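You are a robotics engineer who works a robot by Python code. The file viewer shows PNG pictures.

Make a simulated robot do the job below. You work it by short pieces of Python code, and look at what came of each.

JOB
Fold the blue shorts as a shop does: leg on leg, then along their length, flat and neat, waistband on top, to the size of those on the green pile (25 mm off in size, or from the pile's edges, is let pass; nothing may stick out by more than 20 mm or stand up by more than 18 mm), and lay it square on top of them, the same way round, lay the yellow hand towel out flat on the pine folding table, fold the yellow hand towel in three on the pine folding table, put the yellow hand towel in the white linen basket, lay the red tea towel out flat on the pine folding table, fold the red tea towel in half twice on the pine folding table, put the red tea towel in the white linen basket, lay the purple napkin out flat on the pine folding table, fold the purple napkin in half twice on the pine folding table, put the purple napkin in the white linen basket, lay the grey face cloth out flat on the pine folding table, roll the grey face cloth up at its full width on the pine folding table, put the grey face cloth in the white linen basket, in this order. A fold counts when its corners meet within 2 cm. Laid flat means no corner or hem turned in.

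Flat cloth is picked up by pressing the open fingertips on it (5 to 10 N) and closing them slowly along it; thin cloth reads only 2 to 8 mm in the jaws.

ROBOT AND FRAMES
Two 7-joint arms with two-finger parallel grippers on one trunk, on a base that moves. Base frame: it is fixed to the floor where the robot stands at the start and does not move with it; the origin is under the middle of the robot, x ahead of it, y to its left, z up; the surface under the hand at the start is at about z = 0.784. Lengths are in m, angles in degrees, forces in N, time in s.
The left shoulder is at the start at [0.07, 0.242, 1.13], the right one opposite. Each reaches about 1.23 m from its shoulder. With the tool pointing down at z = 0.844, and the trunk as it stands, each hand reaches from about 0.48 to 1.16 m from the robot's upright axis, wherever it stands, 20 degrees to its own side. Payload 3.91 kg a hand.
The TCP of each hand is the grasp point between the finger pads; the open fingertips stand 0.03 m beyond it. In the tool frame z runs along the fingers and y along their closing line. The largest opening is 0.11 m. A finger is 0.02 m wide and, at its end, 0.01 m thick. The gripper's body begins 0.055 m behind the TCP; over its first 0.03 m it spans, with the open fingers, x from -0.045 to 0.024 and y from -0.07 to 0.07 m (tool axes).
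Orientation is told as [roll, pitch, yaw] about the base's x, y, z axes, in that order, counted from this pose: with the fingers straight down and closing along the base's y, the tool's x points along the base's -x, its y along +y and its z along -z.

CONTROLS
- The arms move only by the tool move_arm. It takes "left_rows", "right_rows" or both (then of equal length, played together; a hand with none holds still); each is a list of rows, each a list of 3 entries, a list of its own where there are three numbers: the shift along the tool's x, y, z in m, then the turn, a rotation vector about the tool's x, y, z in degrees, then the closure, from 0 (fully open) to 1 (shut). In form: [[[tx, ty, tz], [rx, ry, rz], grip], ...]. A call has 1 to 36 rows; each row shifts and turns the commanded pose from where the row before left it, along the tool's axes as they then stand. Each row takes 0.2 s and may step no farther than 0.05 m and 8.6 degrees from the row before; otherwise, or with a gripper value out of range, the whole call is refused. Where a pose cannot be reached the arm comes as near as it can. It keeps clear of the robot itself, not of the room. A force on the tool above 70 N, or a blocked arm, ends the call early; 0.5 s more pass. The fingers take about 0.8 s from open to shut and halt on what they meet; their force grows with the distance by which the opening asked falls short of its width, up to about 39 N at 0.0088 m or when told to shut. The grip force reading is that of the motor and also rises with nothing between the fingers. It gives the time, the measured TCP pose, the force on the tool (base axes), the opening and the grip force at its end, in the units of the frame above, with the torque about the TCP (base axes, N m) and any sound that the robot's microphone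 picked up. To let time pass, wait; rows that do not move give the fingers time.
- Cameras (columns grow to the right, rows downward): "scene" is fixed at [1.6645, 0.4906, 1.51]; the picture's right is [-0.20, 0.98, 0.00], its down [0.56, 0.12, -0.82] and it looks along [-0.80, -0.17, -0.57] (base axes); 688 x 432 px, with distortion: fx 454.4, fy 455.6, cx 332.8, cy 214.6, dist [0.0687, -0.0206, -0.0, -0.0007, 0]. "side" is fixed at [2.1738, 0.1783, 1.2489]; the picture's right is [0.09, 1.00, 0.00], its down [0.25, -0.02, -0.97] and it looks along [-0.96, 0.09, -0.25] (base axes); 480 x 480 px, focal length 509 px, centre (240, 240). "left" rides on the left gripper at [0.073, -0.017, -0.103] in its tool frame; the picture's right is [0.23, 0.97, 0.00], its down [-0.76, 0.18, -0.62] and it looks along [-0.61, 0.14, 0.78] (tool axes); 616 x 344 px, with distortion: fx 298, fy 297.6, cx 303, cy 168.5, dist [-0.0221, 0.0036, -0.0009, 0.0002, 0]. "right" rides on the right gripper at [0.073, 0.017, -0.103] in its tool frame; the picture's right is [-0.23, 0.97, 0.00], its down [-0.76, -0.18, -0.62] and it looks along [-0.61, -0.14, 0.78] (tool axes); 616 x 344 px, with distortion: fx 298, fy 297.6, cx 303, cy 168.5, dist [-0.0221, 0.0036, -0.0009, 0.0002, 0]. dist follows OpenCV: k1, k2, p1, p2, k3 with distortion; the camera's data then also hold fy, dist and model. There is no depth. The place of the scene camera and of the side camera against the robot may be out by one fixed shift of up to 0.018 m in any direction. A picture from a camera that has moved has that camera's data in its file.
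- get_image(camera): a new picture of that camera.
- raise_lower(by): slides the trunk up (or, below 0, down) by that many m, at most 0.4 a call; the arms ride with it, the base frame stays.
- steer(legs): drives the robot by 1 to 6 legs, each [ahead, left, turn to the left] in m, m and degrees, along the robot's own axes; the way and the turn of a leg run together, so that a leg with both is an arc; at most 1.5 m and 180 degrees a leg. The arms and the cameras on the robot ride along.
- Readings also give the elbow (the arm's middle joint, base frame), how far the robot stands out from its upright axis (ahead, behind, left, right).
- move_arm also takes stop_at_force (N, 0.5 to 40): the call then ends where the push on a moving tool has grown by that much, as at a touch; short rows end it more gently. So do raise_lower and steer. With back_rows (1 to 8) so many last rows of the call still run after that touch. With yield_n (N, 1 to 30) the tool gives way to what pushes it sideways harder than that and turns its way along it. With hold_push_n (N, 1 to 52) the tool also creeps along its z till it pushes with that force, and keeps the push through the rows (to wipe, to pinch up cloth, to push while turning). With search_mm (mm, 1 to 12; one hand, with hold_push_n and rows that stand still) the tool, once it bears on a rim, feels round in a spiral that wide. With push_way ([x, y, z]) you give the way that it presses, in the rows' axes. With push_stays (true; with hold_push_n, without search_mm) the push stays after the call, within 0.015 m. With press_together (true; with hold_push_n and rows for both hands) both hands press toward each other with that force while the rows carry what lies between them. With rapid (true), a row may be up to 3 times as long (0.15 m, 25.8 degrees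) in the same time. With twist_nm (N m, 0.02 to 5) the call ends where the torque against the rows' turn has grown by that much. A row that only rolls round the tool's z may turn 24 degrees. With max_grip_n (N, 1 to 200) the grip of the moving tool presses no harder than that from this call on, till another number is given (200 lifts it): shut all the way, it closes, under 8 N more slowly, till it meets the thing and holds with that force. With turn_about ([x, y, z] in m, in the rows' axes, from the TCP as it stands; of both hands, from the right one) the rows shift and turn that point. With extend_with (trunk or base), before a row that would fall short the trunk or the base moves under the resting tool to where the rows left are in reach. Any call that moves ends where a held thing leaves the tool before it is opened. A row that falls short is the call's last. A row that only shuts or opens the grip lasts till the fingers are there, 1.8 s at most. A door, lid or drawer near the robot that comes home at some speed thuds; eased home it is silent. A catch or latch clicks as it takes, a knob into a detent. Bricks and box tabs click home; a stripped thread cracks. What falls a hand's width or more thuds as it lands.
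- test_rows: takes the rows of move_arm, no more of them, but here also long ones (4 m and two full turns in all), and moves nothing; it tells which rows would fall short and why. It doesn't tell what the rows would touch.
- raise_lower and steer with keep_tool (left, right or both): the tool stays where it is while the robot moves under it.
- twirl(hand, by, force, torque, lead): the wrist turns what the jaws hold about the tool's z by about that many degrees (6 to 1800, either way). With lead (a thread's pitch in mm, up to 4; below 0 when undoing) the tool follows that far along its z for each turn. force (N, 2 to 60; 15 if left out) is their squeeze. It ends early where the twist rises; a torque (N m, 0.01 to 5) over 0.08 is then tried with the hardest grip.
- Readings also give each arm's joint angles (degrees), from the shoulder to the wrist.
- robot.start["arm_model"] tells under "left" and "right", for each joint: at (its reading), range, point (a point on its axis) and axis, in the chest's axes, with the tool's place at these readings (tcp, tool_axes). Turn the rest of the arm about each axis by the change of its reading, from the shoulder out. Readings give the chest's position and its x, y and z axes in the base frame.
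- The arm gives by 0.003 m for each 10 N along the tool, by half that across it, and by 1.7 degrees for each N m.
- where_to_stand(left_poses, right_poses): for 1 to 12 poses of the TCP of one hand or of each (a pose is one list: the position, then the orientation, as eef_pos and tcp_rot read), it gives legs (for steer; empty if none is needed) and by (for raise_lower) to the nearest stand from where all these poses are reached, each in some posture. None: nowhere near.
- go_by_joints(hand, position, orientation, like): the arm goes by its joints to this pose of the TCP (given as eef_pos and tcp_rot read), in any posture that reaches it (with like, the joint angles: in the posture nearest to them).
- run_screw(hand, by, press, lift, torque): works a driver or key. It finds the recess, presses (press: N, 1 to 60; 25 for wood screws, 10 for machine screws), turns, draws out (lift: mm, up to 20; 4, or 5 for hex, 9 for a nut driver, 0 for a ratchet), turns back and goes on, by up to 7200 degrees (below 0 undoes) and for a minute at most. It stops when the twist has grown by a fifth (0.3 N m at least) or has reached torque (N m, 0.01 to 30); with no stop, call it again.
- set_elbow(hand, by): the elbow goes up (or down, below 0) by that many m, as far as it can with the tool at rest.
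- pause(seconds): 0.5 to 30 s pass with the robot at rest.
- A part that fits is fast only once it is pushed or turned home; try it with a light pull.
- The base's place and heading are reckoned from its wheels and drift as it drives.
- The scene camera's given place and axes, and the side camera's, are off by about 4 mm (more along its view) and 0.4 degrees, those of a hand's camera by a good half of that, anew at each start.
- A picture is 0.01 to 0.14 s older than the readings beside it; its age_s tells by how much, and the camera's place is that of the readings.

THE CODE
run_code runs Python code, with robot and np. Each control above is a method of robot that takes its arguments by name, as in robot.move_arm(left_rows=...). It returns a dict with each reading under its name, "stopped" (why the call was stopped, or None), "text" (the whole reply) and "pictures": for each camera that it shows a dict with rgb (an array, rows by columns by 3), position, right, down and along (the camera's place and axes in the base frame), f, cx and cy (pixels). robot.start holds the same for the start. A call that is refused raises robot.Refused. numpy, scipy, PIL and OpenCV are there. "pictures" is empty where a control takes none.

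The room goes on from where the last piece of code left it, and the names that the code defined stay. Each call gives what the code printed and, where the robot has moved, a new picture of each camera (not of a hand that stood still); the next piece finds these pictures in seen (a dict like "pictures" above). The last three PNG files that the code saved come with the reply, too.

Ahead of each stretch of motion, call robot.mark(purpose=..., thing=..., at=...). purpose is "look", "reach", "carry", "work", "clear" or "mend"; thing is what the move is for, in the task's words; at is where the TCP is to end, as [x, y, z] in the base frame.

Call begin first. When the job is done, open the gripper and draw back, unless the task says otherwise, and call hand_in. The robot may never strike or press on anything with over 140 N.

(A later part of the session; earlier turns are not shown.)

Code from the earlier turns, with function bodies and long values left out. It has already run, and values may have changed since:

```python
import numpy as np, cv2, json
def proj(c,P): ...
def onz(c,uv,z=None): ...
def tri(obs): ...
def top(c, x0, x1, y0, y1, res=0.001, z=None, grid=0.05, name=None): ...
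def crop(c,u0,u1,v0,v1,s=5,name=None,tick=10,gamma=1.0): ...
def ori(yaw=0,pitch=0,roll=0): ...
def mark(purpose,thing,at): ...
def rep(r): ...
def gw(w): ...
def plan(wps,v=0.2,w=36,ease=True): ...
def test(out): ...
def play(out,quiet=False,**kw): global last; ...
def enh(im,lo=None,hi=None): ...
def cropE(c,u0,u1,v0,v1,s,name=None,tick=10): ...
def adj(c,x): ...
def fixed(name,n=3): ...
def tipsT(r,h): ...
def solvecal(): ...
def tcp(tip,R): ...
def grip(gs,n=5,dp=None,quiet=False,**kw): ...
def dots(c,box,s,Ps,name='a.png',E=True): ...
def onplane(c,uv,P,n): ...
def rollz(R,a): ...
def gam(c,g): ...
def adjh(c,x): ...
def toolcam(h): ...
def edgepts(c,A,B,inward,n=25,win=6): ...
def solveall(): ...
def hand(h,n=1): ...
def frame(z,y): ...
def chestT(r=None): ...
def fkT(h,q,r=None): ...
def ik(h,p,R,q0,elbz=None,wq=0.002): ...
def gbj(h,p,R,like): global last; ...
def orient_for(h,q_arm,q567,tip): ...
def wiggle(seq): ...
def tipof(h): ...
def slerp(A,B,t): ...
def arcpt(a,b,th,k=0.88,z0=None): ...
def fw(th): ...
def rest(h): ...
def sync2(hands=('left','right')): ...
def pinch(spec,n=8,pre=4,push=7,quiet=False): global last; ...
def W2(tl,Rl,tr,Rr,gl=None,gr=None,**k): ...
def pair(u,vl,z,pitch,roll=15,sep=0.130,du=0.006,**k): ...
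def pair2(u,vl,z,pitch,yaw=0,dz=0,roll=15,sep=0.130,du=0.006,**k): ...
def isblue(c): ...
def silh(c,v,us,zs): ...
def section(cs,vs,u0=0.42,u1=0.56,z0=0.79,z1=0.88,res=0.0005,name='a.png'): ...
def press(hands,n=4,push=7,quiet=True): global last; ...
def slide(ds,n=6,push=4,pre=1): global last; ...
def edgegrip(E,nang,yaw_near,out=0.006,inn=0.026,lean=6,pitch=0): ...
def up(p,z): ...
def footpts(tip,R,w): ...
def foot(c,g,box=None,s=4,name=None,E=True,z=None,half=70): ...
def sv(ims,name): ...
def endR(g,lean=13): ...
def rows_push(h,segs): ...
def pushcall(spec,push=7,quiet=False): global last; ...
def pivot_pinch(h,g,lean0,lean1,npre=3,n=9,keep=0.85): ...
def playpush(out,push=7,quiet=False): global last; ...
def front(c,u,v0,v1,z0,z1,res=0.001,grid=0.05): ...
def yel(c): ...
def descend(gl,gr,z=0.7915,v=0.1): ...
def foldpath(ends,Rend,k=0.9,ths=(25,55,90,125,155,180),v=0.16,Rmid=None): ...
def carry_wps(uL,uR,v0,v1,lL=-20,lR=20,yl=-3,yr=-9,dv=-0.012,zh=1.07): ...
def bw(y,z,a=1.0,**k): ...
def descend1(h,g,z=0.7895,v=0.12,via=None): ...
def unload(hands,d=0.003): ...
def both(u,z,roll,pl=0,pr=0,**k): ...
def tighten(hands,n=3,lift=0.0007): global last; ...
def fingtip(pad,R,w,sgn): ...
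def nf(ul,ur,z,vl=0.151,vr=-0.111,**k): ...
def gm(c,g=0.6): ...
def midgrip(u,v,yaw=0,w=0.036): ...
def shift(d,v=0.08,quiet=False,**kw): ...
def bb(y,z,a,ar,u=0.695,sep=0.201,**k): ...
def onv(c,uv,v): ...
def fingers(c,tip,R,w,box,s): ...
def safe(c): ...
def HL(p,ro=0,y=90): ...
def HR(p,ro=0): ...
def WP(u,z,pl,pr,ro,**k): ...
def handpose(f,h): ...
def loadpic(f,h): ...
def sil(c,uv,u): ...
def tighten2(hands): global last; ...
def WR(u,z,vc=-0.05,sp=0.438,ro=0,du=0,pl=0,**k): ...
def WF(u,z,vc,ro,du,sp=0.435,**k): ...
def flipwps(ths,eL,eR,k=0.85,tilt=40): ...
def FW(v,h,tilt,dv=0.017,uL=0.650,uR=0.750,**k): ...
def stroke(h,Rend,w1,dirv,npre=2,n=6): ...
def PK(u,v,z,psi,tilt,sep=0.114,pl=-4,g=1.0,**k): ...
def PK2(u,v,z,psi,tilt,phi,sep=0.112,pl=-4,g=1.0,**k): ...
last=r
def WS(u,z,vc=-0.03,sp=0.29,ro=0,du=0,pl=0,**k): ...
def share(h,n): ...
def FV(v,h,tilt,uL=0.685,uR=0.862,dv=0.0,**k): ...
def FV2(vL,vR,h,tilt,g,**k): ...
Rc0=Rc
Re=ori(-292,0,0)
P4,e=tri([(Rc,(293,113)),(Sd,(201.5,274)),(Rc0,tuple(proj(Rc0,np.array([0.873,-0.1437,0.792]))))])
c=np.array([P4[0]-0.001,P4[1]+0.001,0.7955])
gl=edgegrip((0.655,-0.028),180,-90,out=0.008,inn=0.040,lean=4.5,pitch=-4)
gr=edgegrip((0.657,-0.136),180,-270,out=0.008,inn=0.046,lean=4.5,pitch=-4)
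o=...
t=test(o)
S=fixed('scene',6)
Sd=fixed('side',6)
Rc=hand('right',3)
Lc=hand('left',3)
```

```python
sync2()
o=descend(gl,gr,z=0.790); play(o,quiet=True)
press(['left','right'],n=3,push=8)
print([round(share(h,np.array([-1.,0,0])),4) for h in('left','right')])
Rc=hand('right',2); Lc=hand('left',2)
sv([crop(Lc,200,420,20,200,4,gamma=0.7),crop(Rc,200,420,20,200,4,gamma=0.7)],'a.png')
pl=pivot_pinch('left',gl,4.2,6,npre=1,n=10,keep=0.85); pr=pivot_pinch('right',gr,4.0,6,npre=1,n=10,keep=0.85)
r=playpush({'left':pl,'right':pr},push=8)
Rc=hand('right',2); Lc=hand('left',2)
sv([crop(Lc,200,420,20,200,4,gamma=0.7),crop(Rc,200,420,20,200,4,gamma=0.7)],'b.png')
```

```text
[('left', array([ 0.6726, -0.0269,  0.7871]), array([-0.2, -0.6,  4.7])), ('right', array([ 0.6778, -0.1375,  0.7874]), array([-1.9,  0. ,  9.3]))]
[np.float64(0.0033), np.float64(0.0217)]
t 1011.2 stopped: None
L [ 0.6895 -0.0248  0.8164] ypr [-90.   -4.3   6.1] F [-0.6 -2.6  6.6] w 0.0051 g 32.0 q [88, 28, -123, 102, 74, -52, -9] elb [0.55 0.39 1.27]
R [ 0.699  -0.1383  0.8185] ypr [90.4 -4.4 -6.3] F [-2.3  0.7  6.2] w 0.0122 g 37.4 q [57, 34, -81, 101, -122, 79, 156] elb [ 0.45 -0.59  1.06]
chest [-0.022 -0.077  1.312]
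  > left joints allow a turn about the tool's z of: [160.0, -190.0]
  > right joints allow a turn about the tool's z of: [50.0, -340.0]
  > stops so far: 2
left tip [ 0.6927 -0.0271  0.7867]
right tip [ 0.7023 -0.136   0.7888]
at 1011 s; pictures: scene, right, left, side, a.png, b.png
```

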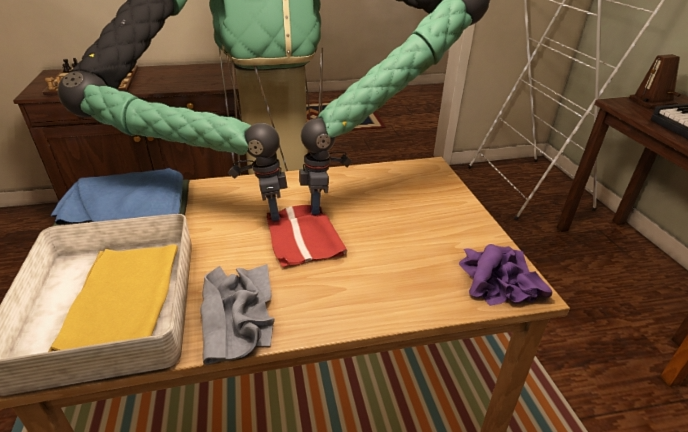

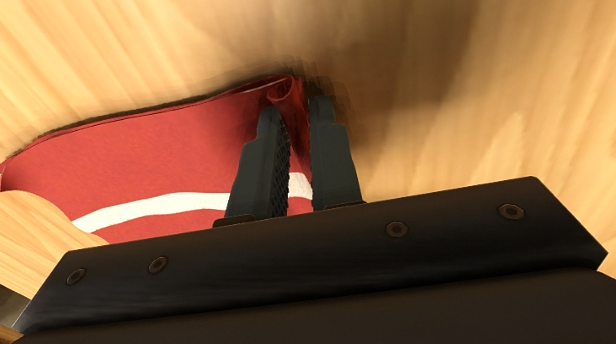

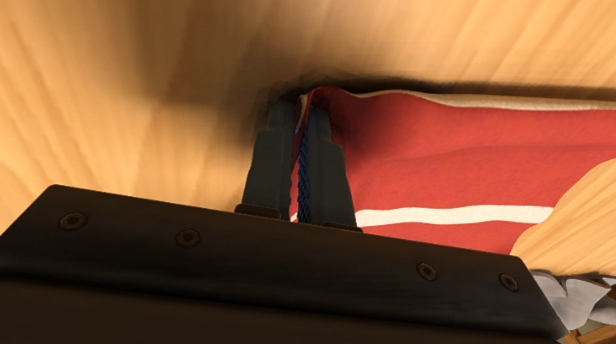

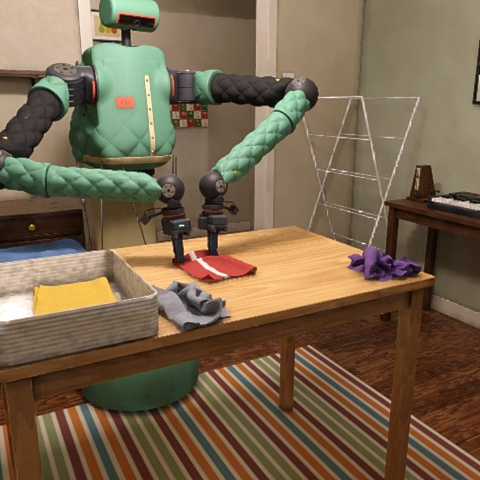

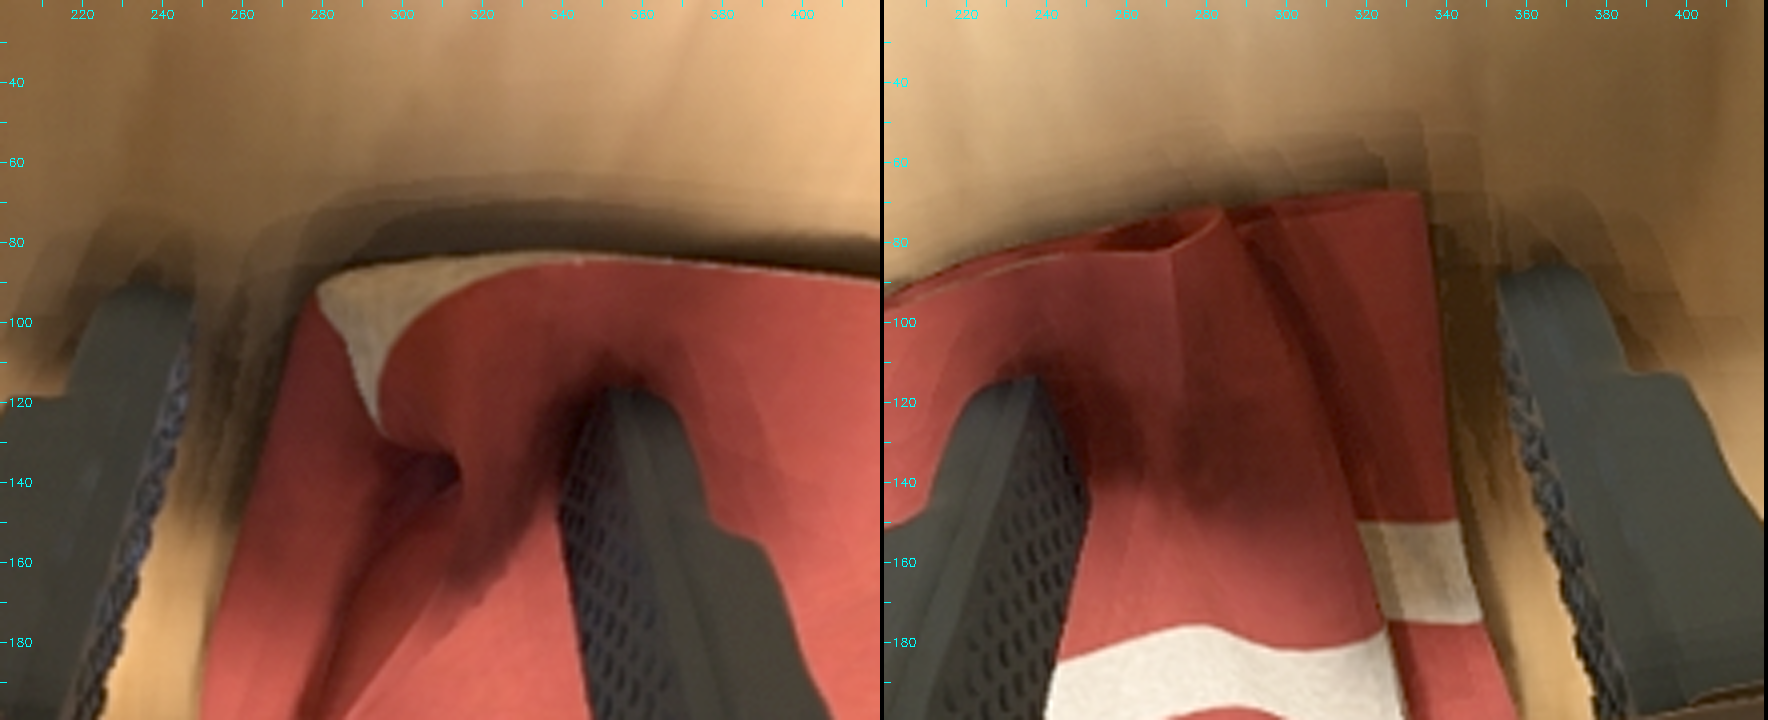

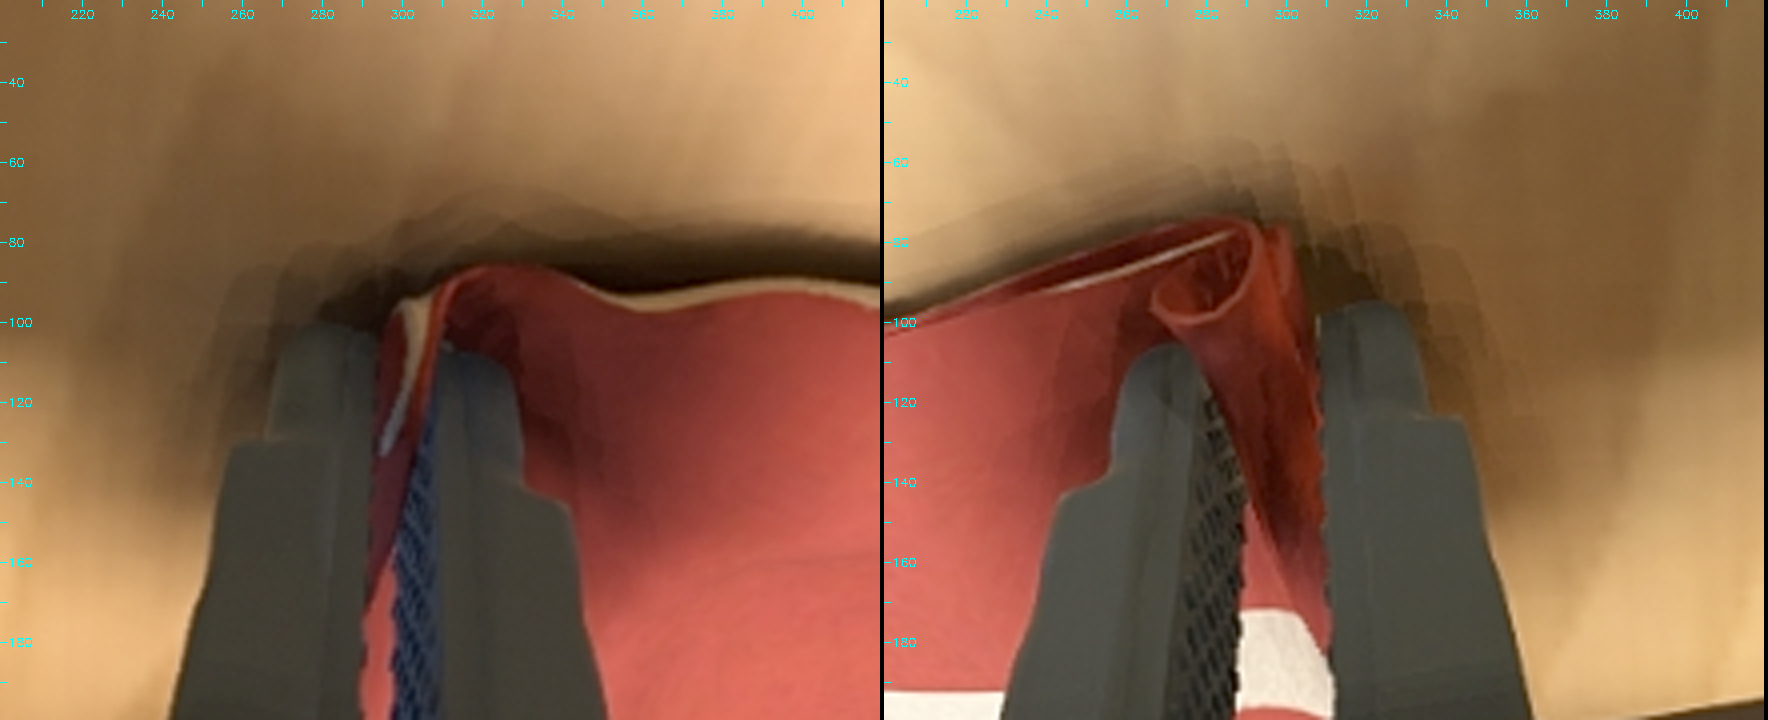

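```python
sync2()
mark('carry','red tea towel',tcp([0.838,-0.535,0.826],ori(-270,-4,-14)))
sp=0.108
o=plan([PK(0.712,-0.081,0.85,4,6,sep=sp),PK(0.755,-0.081,0.97,3,6,sep=sp),PK(0.82,-0.11,1.08,2,10,sep=sp)],v=0.14)
t=test(o); print(t[:200]); play(o)
S=fixed('scene',6); Sd=fixed('side',6); Rc=hand('right',2); Lc=hand('left',2)
sv([crop(S,220,360,100,260,6,gamma=0.7),crop(Sd,140,260,130,290,6,gamma=0.7)],'c.png')
```

```text
every row is in reach
t 1014.6 stopped: None
L [ 0.8152 -0.0538  1.1047] ypr [-87.8  -4.1   9.7] F [-0.4  0.1  0.7] w 0.0049 g 30.7 q [104, 26, -112, 94, 94, -67, -21] elb [0.54 0.37 1.42]
R [ 0.8162 -0.166   1.1076] ypr [ 92.1  -3.8 -10. ] F [-0.3  0.4 -0.3] w 0.0111 g 33.2 q [75, 33, -71, 97, -108, 93, 148] elb [ 0.51 -0.59  1.2 ]
chest [-0.02  -0.077  1.31 ]
  > left joints allow a turn about the tool's z of: [150.0, -190.0]
  > right joints allow a turn about the tool's z of: [30.0, -320.0]
  > stops so far: 2
  ! off left [ 0.0024  0.0004 -0.0048] 0.4
at 1016 s; pictures: scene, right, left, side, c.png
```

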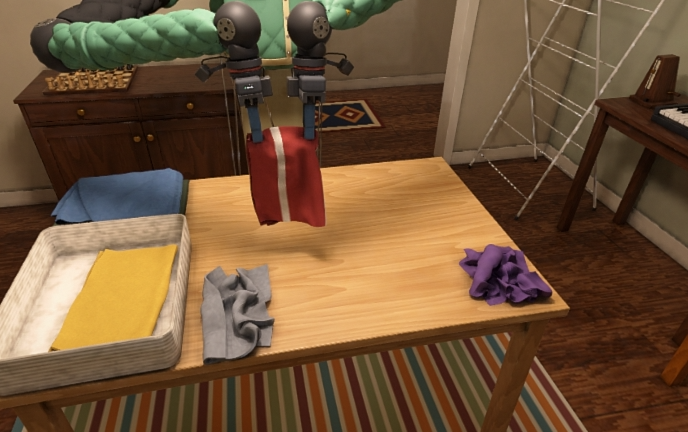

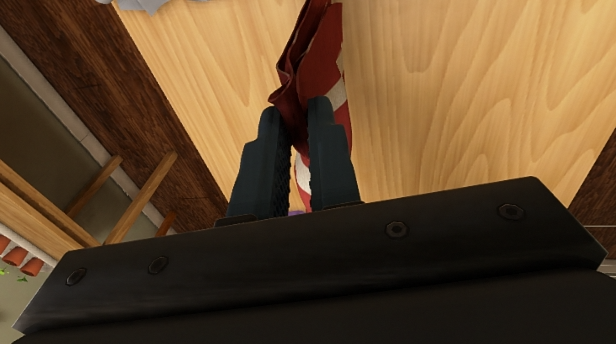

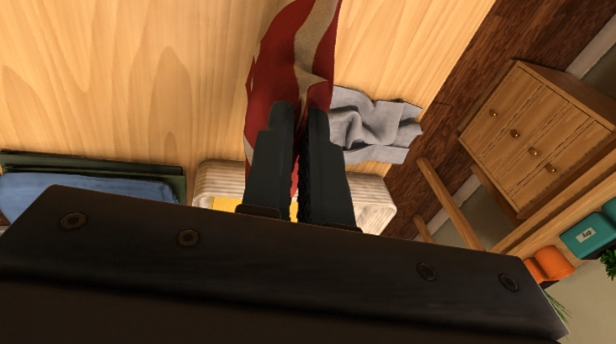

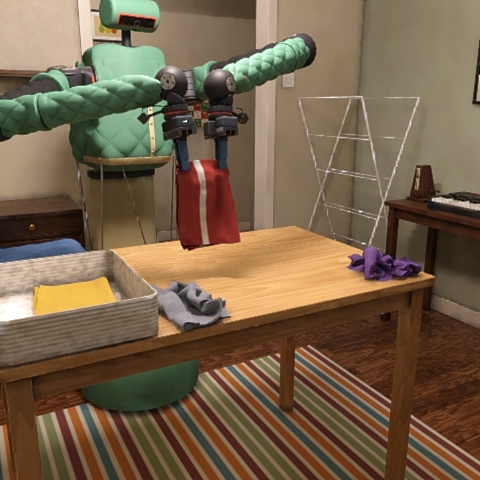

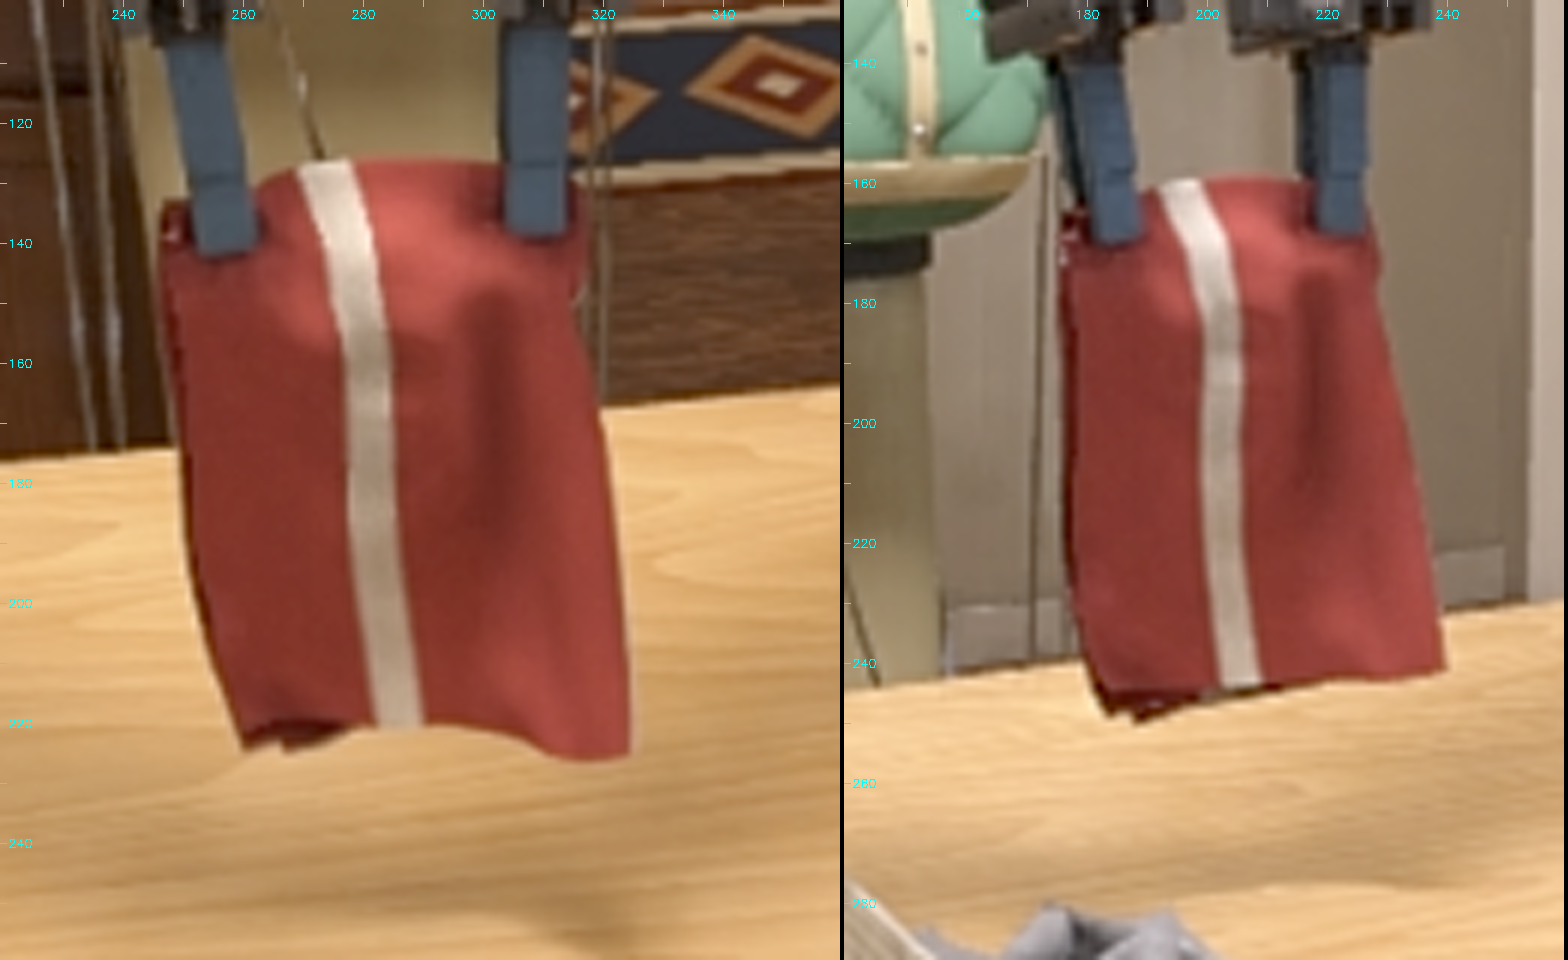

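```python
sync2()
VB=-0.476
w1=[PK(0.87,-0.22,1.115,1,20,sep=sp),PK(0.97,-0.43,1.115,0,34,sep=sp),PK(1.005,VB,1.06,0,38,sep=sp)]
w2=[dict(PK(1.005,VB,1.015,0,38,sep=sp),v=0.1),dict(PK(0.965,VB,0.97,0,36,sep=sp),v=0.11),dict(PK(0.89,VB,0.885,0,26,sep=sp),v=0.12),dict(PK(0.842,VB,0.83,0,15,sep=sp),v=0.08)]
o=plan(w1+w2,v=0.17,w=30)
t=test(o); print(t[:200])
if t.startswith('every'):
    play(o)
    S=fixed('scene',6); Sd=fixed('side',6); Rc=hand('right',2); Lc=hand('left',2)
    sv([crop(S,40,200,200,360,6,gamma=0.7),crop(Sd,10,150,230,330,6,gamma=0.7)],'c.png')
```

```text
every row is in reach
t 1022.0 stopped: None
L [ 0.8319 -0.4211  0.8617] ypr [-90.6  -3.9  15.2] F [-0.5 -2.3  0. ] w 0.0049 g 30.7 q [82, -14, -114, 52, 84, -59, -18] elb [0.57 0.01 1.22]
R [ 0.8336 -0.533   0.8595] ypr [ 89.9  -4.1 -15.1] F [0.  2.8 0.2] w 0.0046 g 8.0 q [57, 56, -72, 86, -111, 65, 120] elb [ 0.34 -0.75  1.14]
chest [-0.021 -0.083  1.311]
  > left joints allow a turn about the tool's z of: [150.0, -190.0]
  > right joints allow a turn about the tool's z of: [50.0, -290.0]
  > stops so far: 2
  ! off left [-0.0023 -0.0011  0.0028] 0.6
at 1022 s; pictures: scene, right, left, side, c.png
```

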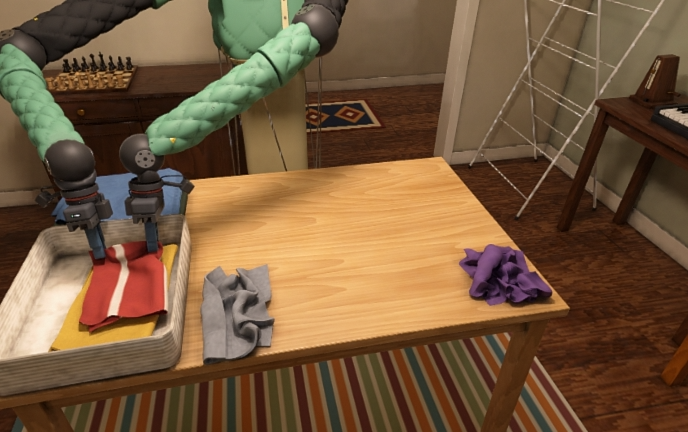

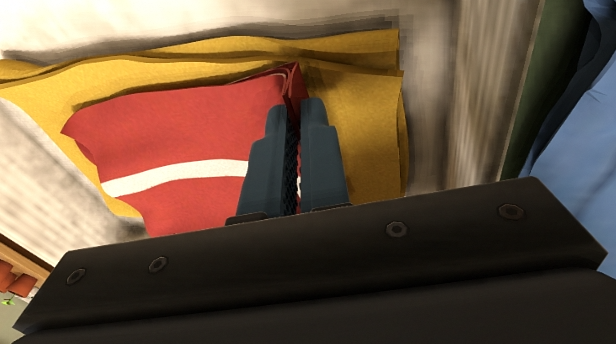

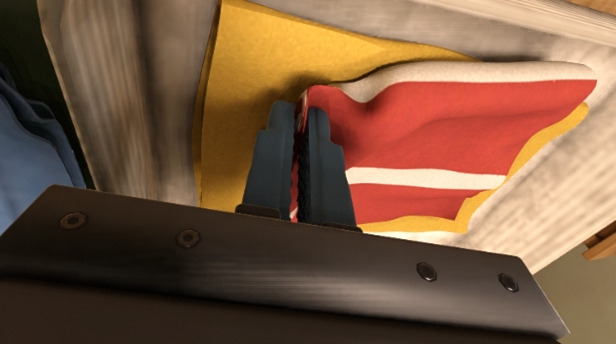

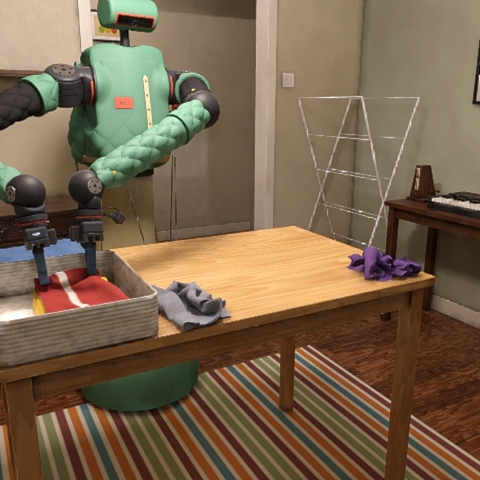

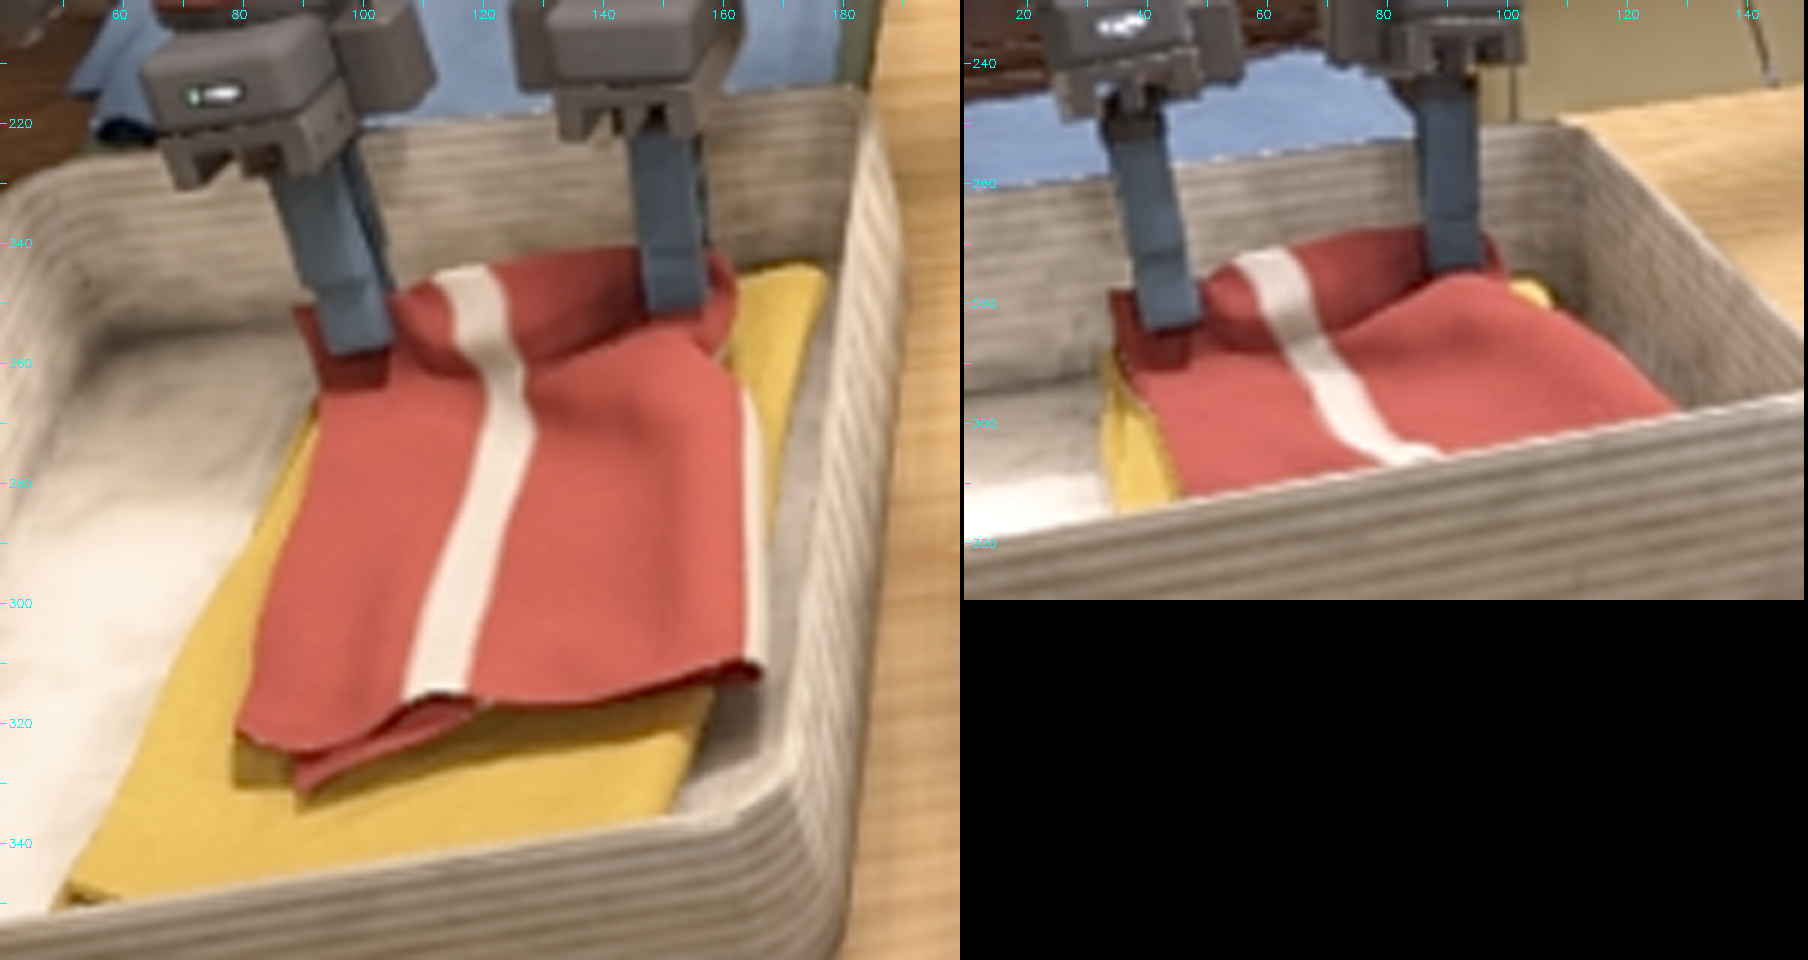

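```python
S=fixed('scene',10); Rc=hand('right',4); Lc=hand('left',4)
sv([crop(Rc,40,200,60,220,6,gamma=0.8),crop(Lc,430,610,50,240,5,gamma=0.8)],'b.png')
sv([cropE(S,65,135,295,345,14),],'c.png')
print(onz(S,np.array([[79,321],[89,332],[167,311]]),0.82).round(3),onz(S,np.array([[79,330],[89,335]]),0.806).round(3))
print(tri([(S,(79,321)),(Rc,(61,133))]))
```

```text
[[ 1.025 -0.534  0.82 ]
 [ 1.057 -0.508  0.82 ]
 [ 1.03  -0.373  0.82 ]] [[ 1.034 -0.535  0.806]
 [ 1.051 -0.514  0.806]]
(array([ 1.03001028, -0.53153805,  0.82523583]), [[-0.3, 0.1], [0.8, 0.5]])
at 1022 s; pictures: b.png, c.png
```

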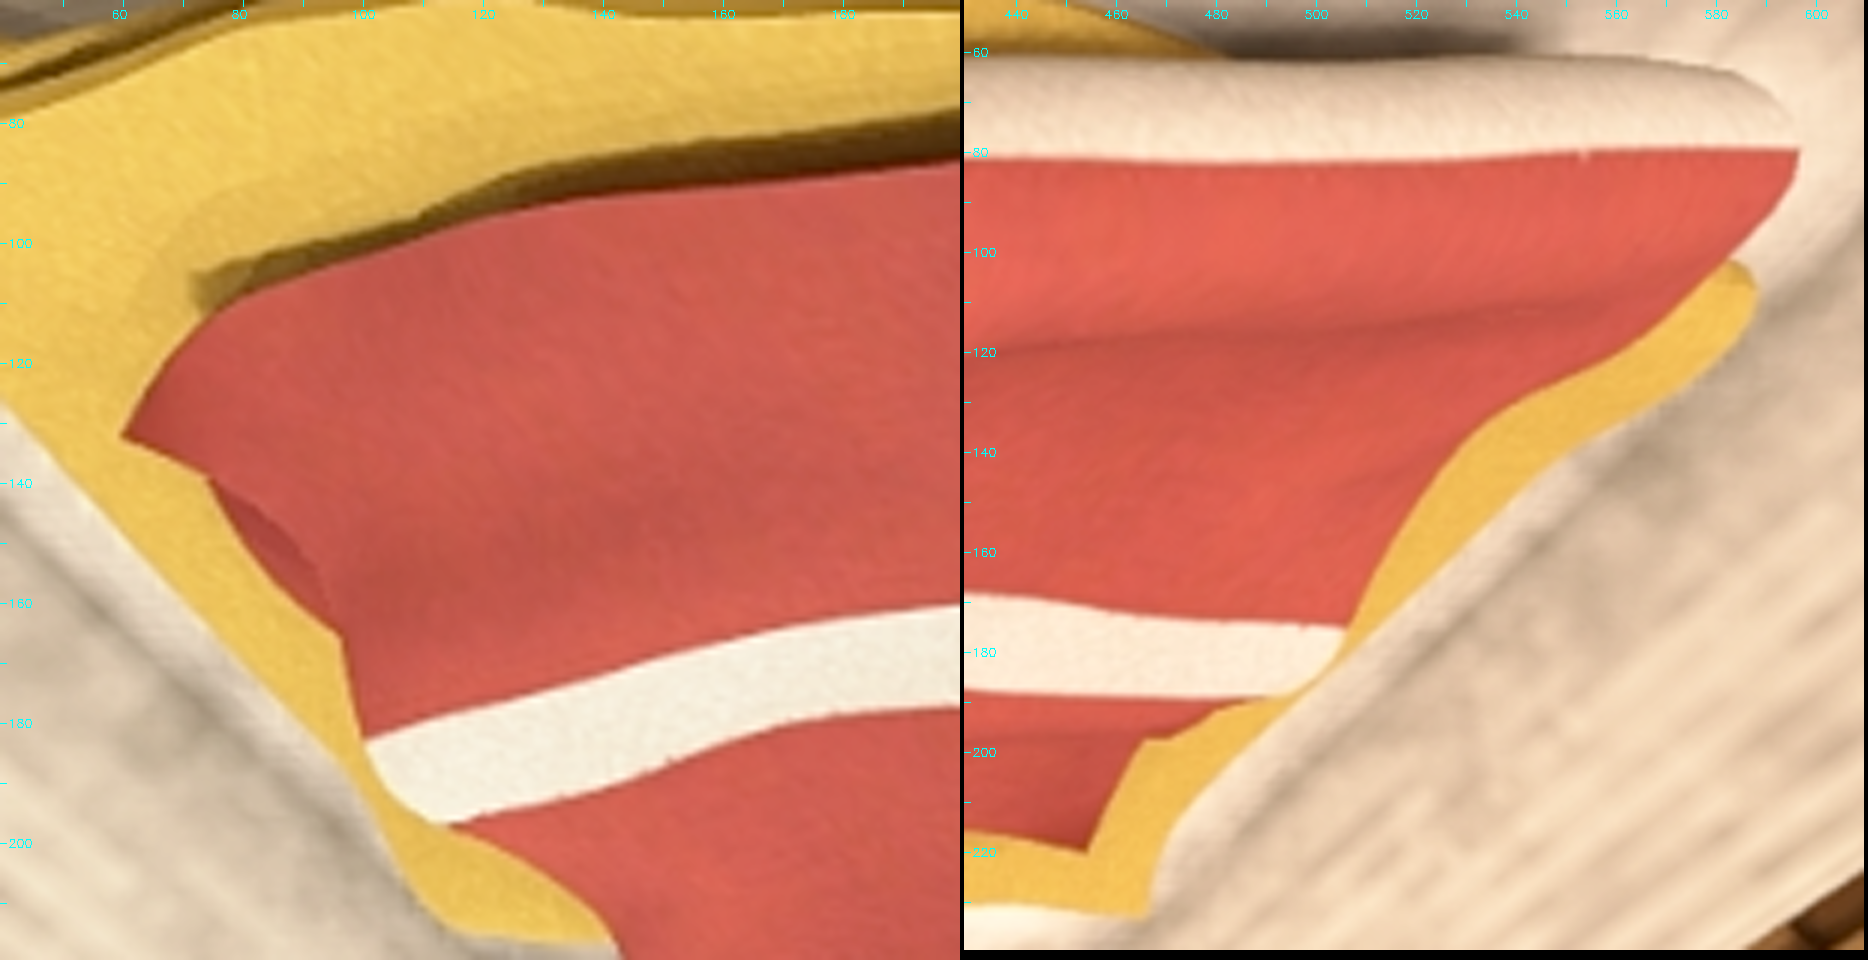

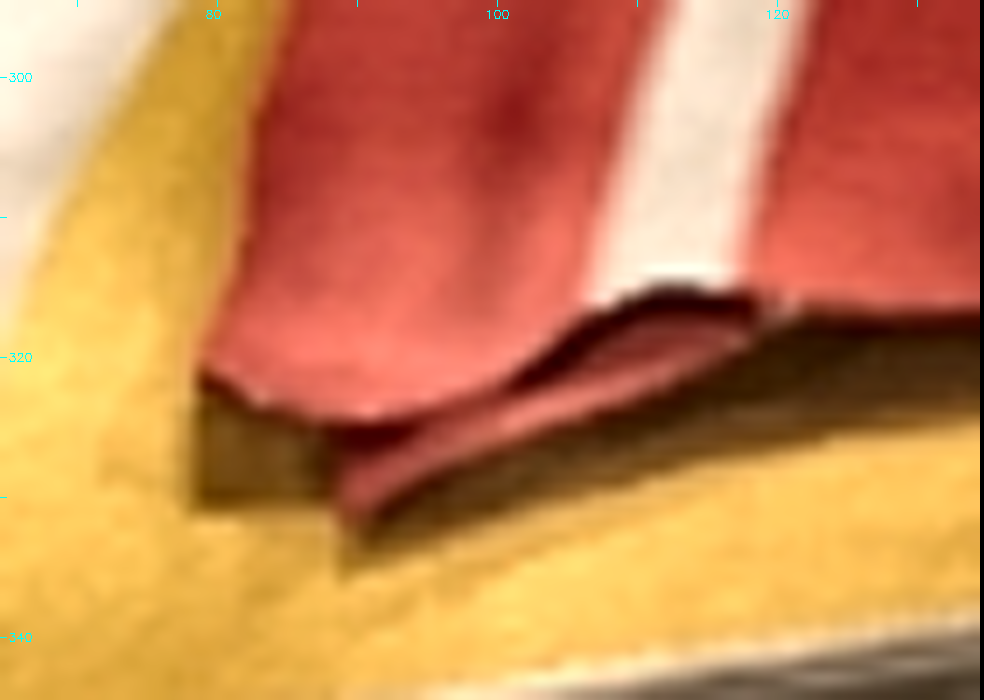

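```python
sync2()
mark('mend','red tea towel',tcp([0.83,-0.53,0.826],ori(-270,-4,-14)))
o=plan([PK(0.90,VB,0.91,0,26,sep=sp),PK(0.99,VB,1.01,0,38,sep=sp),PK(1.045,VB,1.055,0,44,sep=sp)],v=0.14,w=30)
t=test(o); print(t[:300])
if t.startswith('every'):
    play(o)
    S=fixed('scene',6); Sd=fixed('side',6); Rc=hand('right',2); Lc=hand('left',2)
    sv([crop(S,0,200,190,370,5,gamma=0.7),crop(Sd,10,170,180,330,5,gamma=0.7)],'c.png')
```

```text
every row is in reach
t 1025.6 stopped: None
L [ 1.0256 -0.42    1.0732] ypr [-90.1  -3.8  43.8] F [-0.8 -0.7 -0.5] w 0.0049 g 30.4 q [90, -21, -116, 30, 74, -50, -22] elb [ 0.55 -0.06  1.3 ]
R [ 1.0263 -0.5293  1.0767] ypr [ 90.2  -3.8 -44. ] F [ 0.  -0.2 -0.3] w 0.0046 g 8.3 q [69, 48, -65, 74, -122, 53, 119] elb [ 0.43 -0.7   1.18]
chest [-0.021 -0.084  1.31 ]
  > left joints allow a turn about the tool's z of: [150.0, -200.0]
  > right joints allow a turn about the tool's z of: [60.0, -300.0]
  > stops so far: 2
  ! off left [ 0.0014  0.0005 -0.0033] 0.3
  ! off right [0.0022 0.0022 0.0002] 0.3
at 1028 s; pictures: scene, right, left, side, c.png
```

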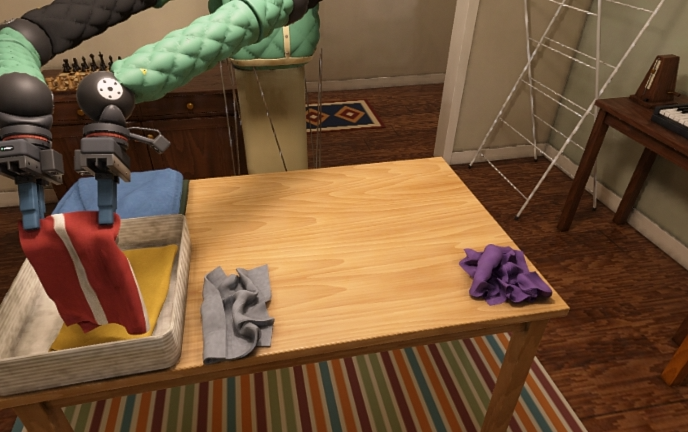

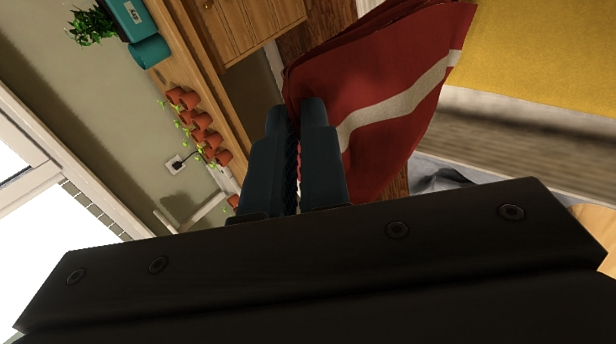

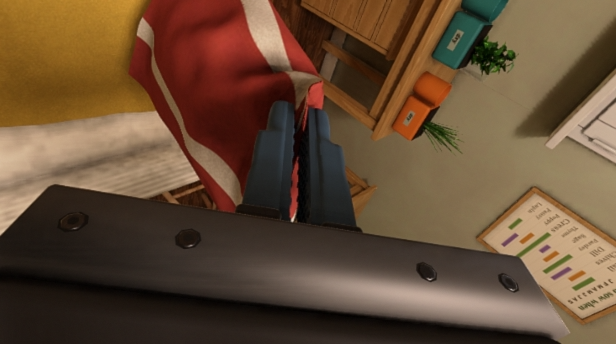

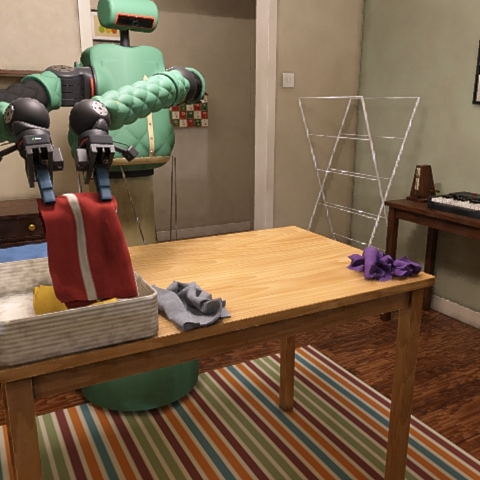

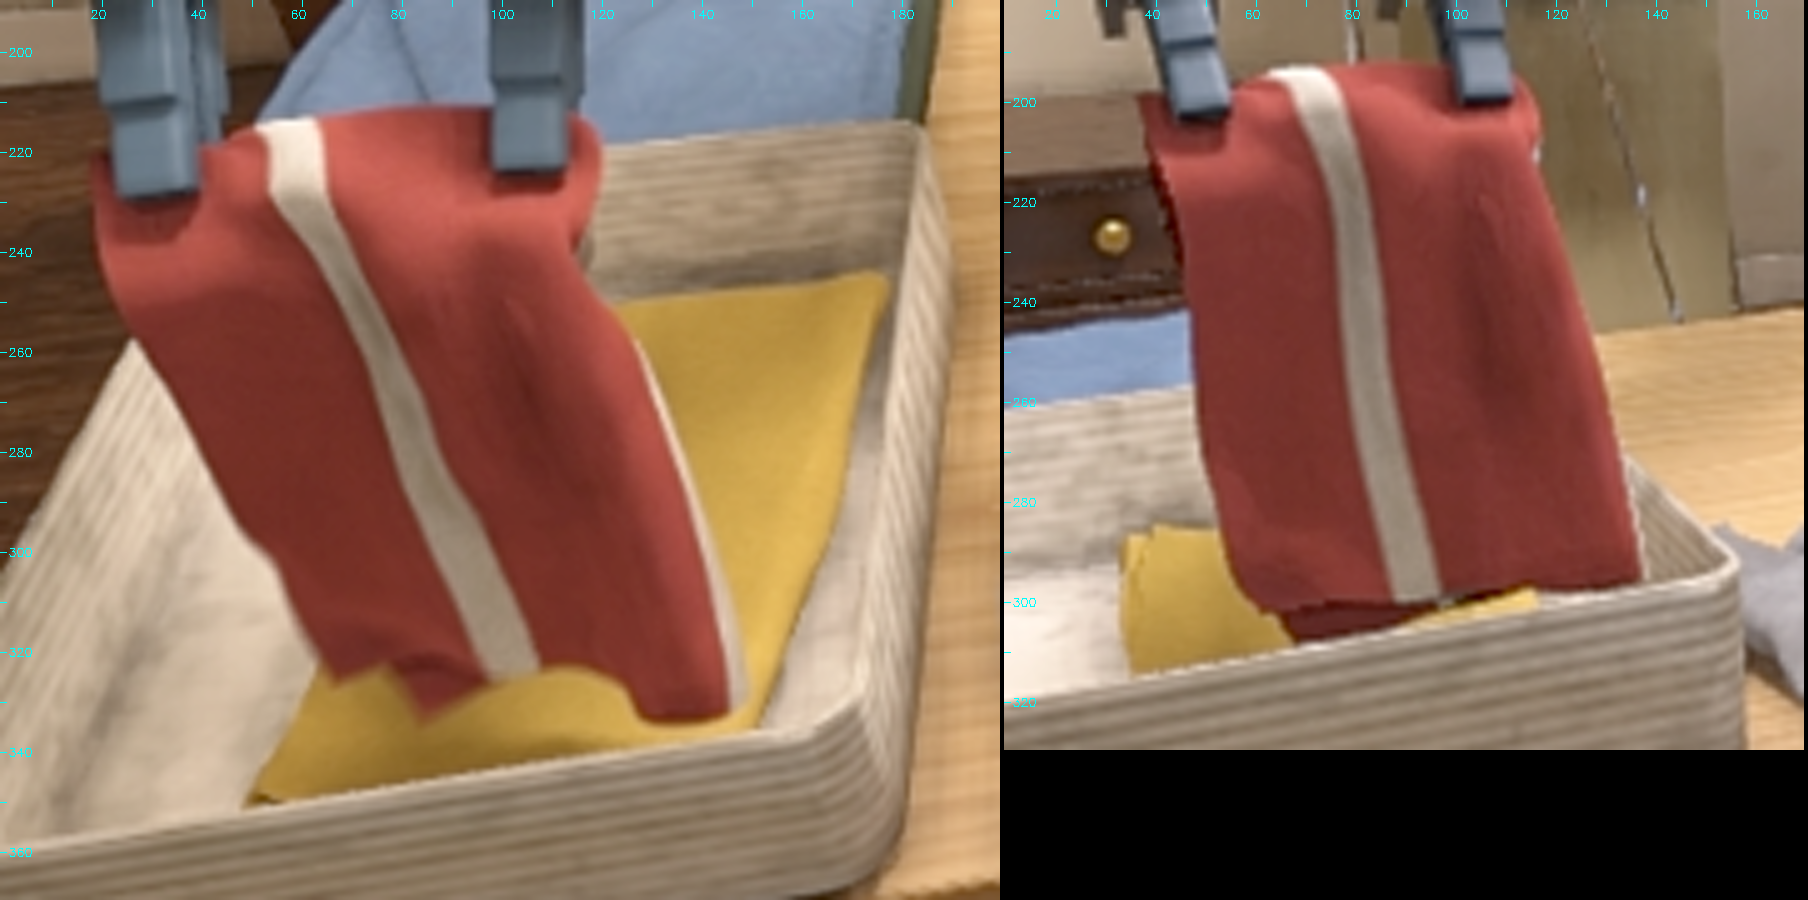

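```python
S=fixed('scene',10); Sd=fixed('side',10); Rc=hand('right',4); Lc=hand('left',4)
sv([cropE(S,50,160,290,345,9),cropE(Sd,45,145,275,320,9)],'c.png')
sv([crop(Rc,270,500,0,210,4,gamma=0.6),crop(Lc,110,340,0,210,4,gamma=0.6)],'b.png')
print('L4',tri([(S,(67,326)),(Sd,(61.5,302))]))
print('L3',tri([(S,(85.5,333.5)),(Sd,(69,309))]))
print('fold bottom',tri([(S,(148,330)),(Sd,(137.5,296))]))
print('L1?',tri([(Rc,(477,4)),(Lc,(128,72))]))
rep(last)
```

```text
L4 (array([ 1.08011365, -0.52560614,  0.86575725]), [[0.3, 0.2], [-0.3, -0.2]])
L3 (array([ 1.0751396 , -0.50797927,  0.84170701]), [[-2.4, -1.8], [2.1, 1.7]])
fold bottom (array([ 1.11936395, -0.38413989,  0.8675001 ]), [[0.5, 0.4], [-0.5, -0.4]])
L1? (array([ 1.03914447, -0.50471318,  0.84025644]), [[0.9, -0.1], [0.7, 0.1]])
t 1025.6 stopped: None
L [ 1.0256 -0.42    1.0732] ypr [-90.1  -3.8  43.8] F [-0.8 -0.7 -0.5] w 0.0049 g 30.4 q [90, -21, -116, 30, 74, -50, -22] elb [ 0.55 -0.06  1.3 ]
R [ 1.0263 -0.5293  1.0767] ypr [ 90.2  -3.8 -44. ] F [ 0.  -0.2 -0.3] w 0.0046 g 8.3 q [69, 48, -65, 74, -122, 53, 119] elb [ 0.43 -0.7   1.18]
chest [-0.021 -0.084  1.31 ]
  > left joints allow a turn about the tool's z of: [150.0, -200.0]
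  > right joints allow a turn about the tool's z of: [60.0, -300.0]
  > stops so far: 2
at 1028 s; pictures: c.png, b.png
```

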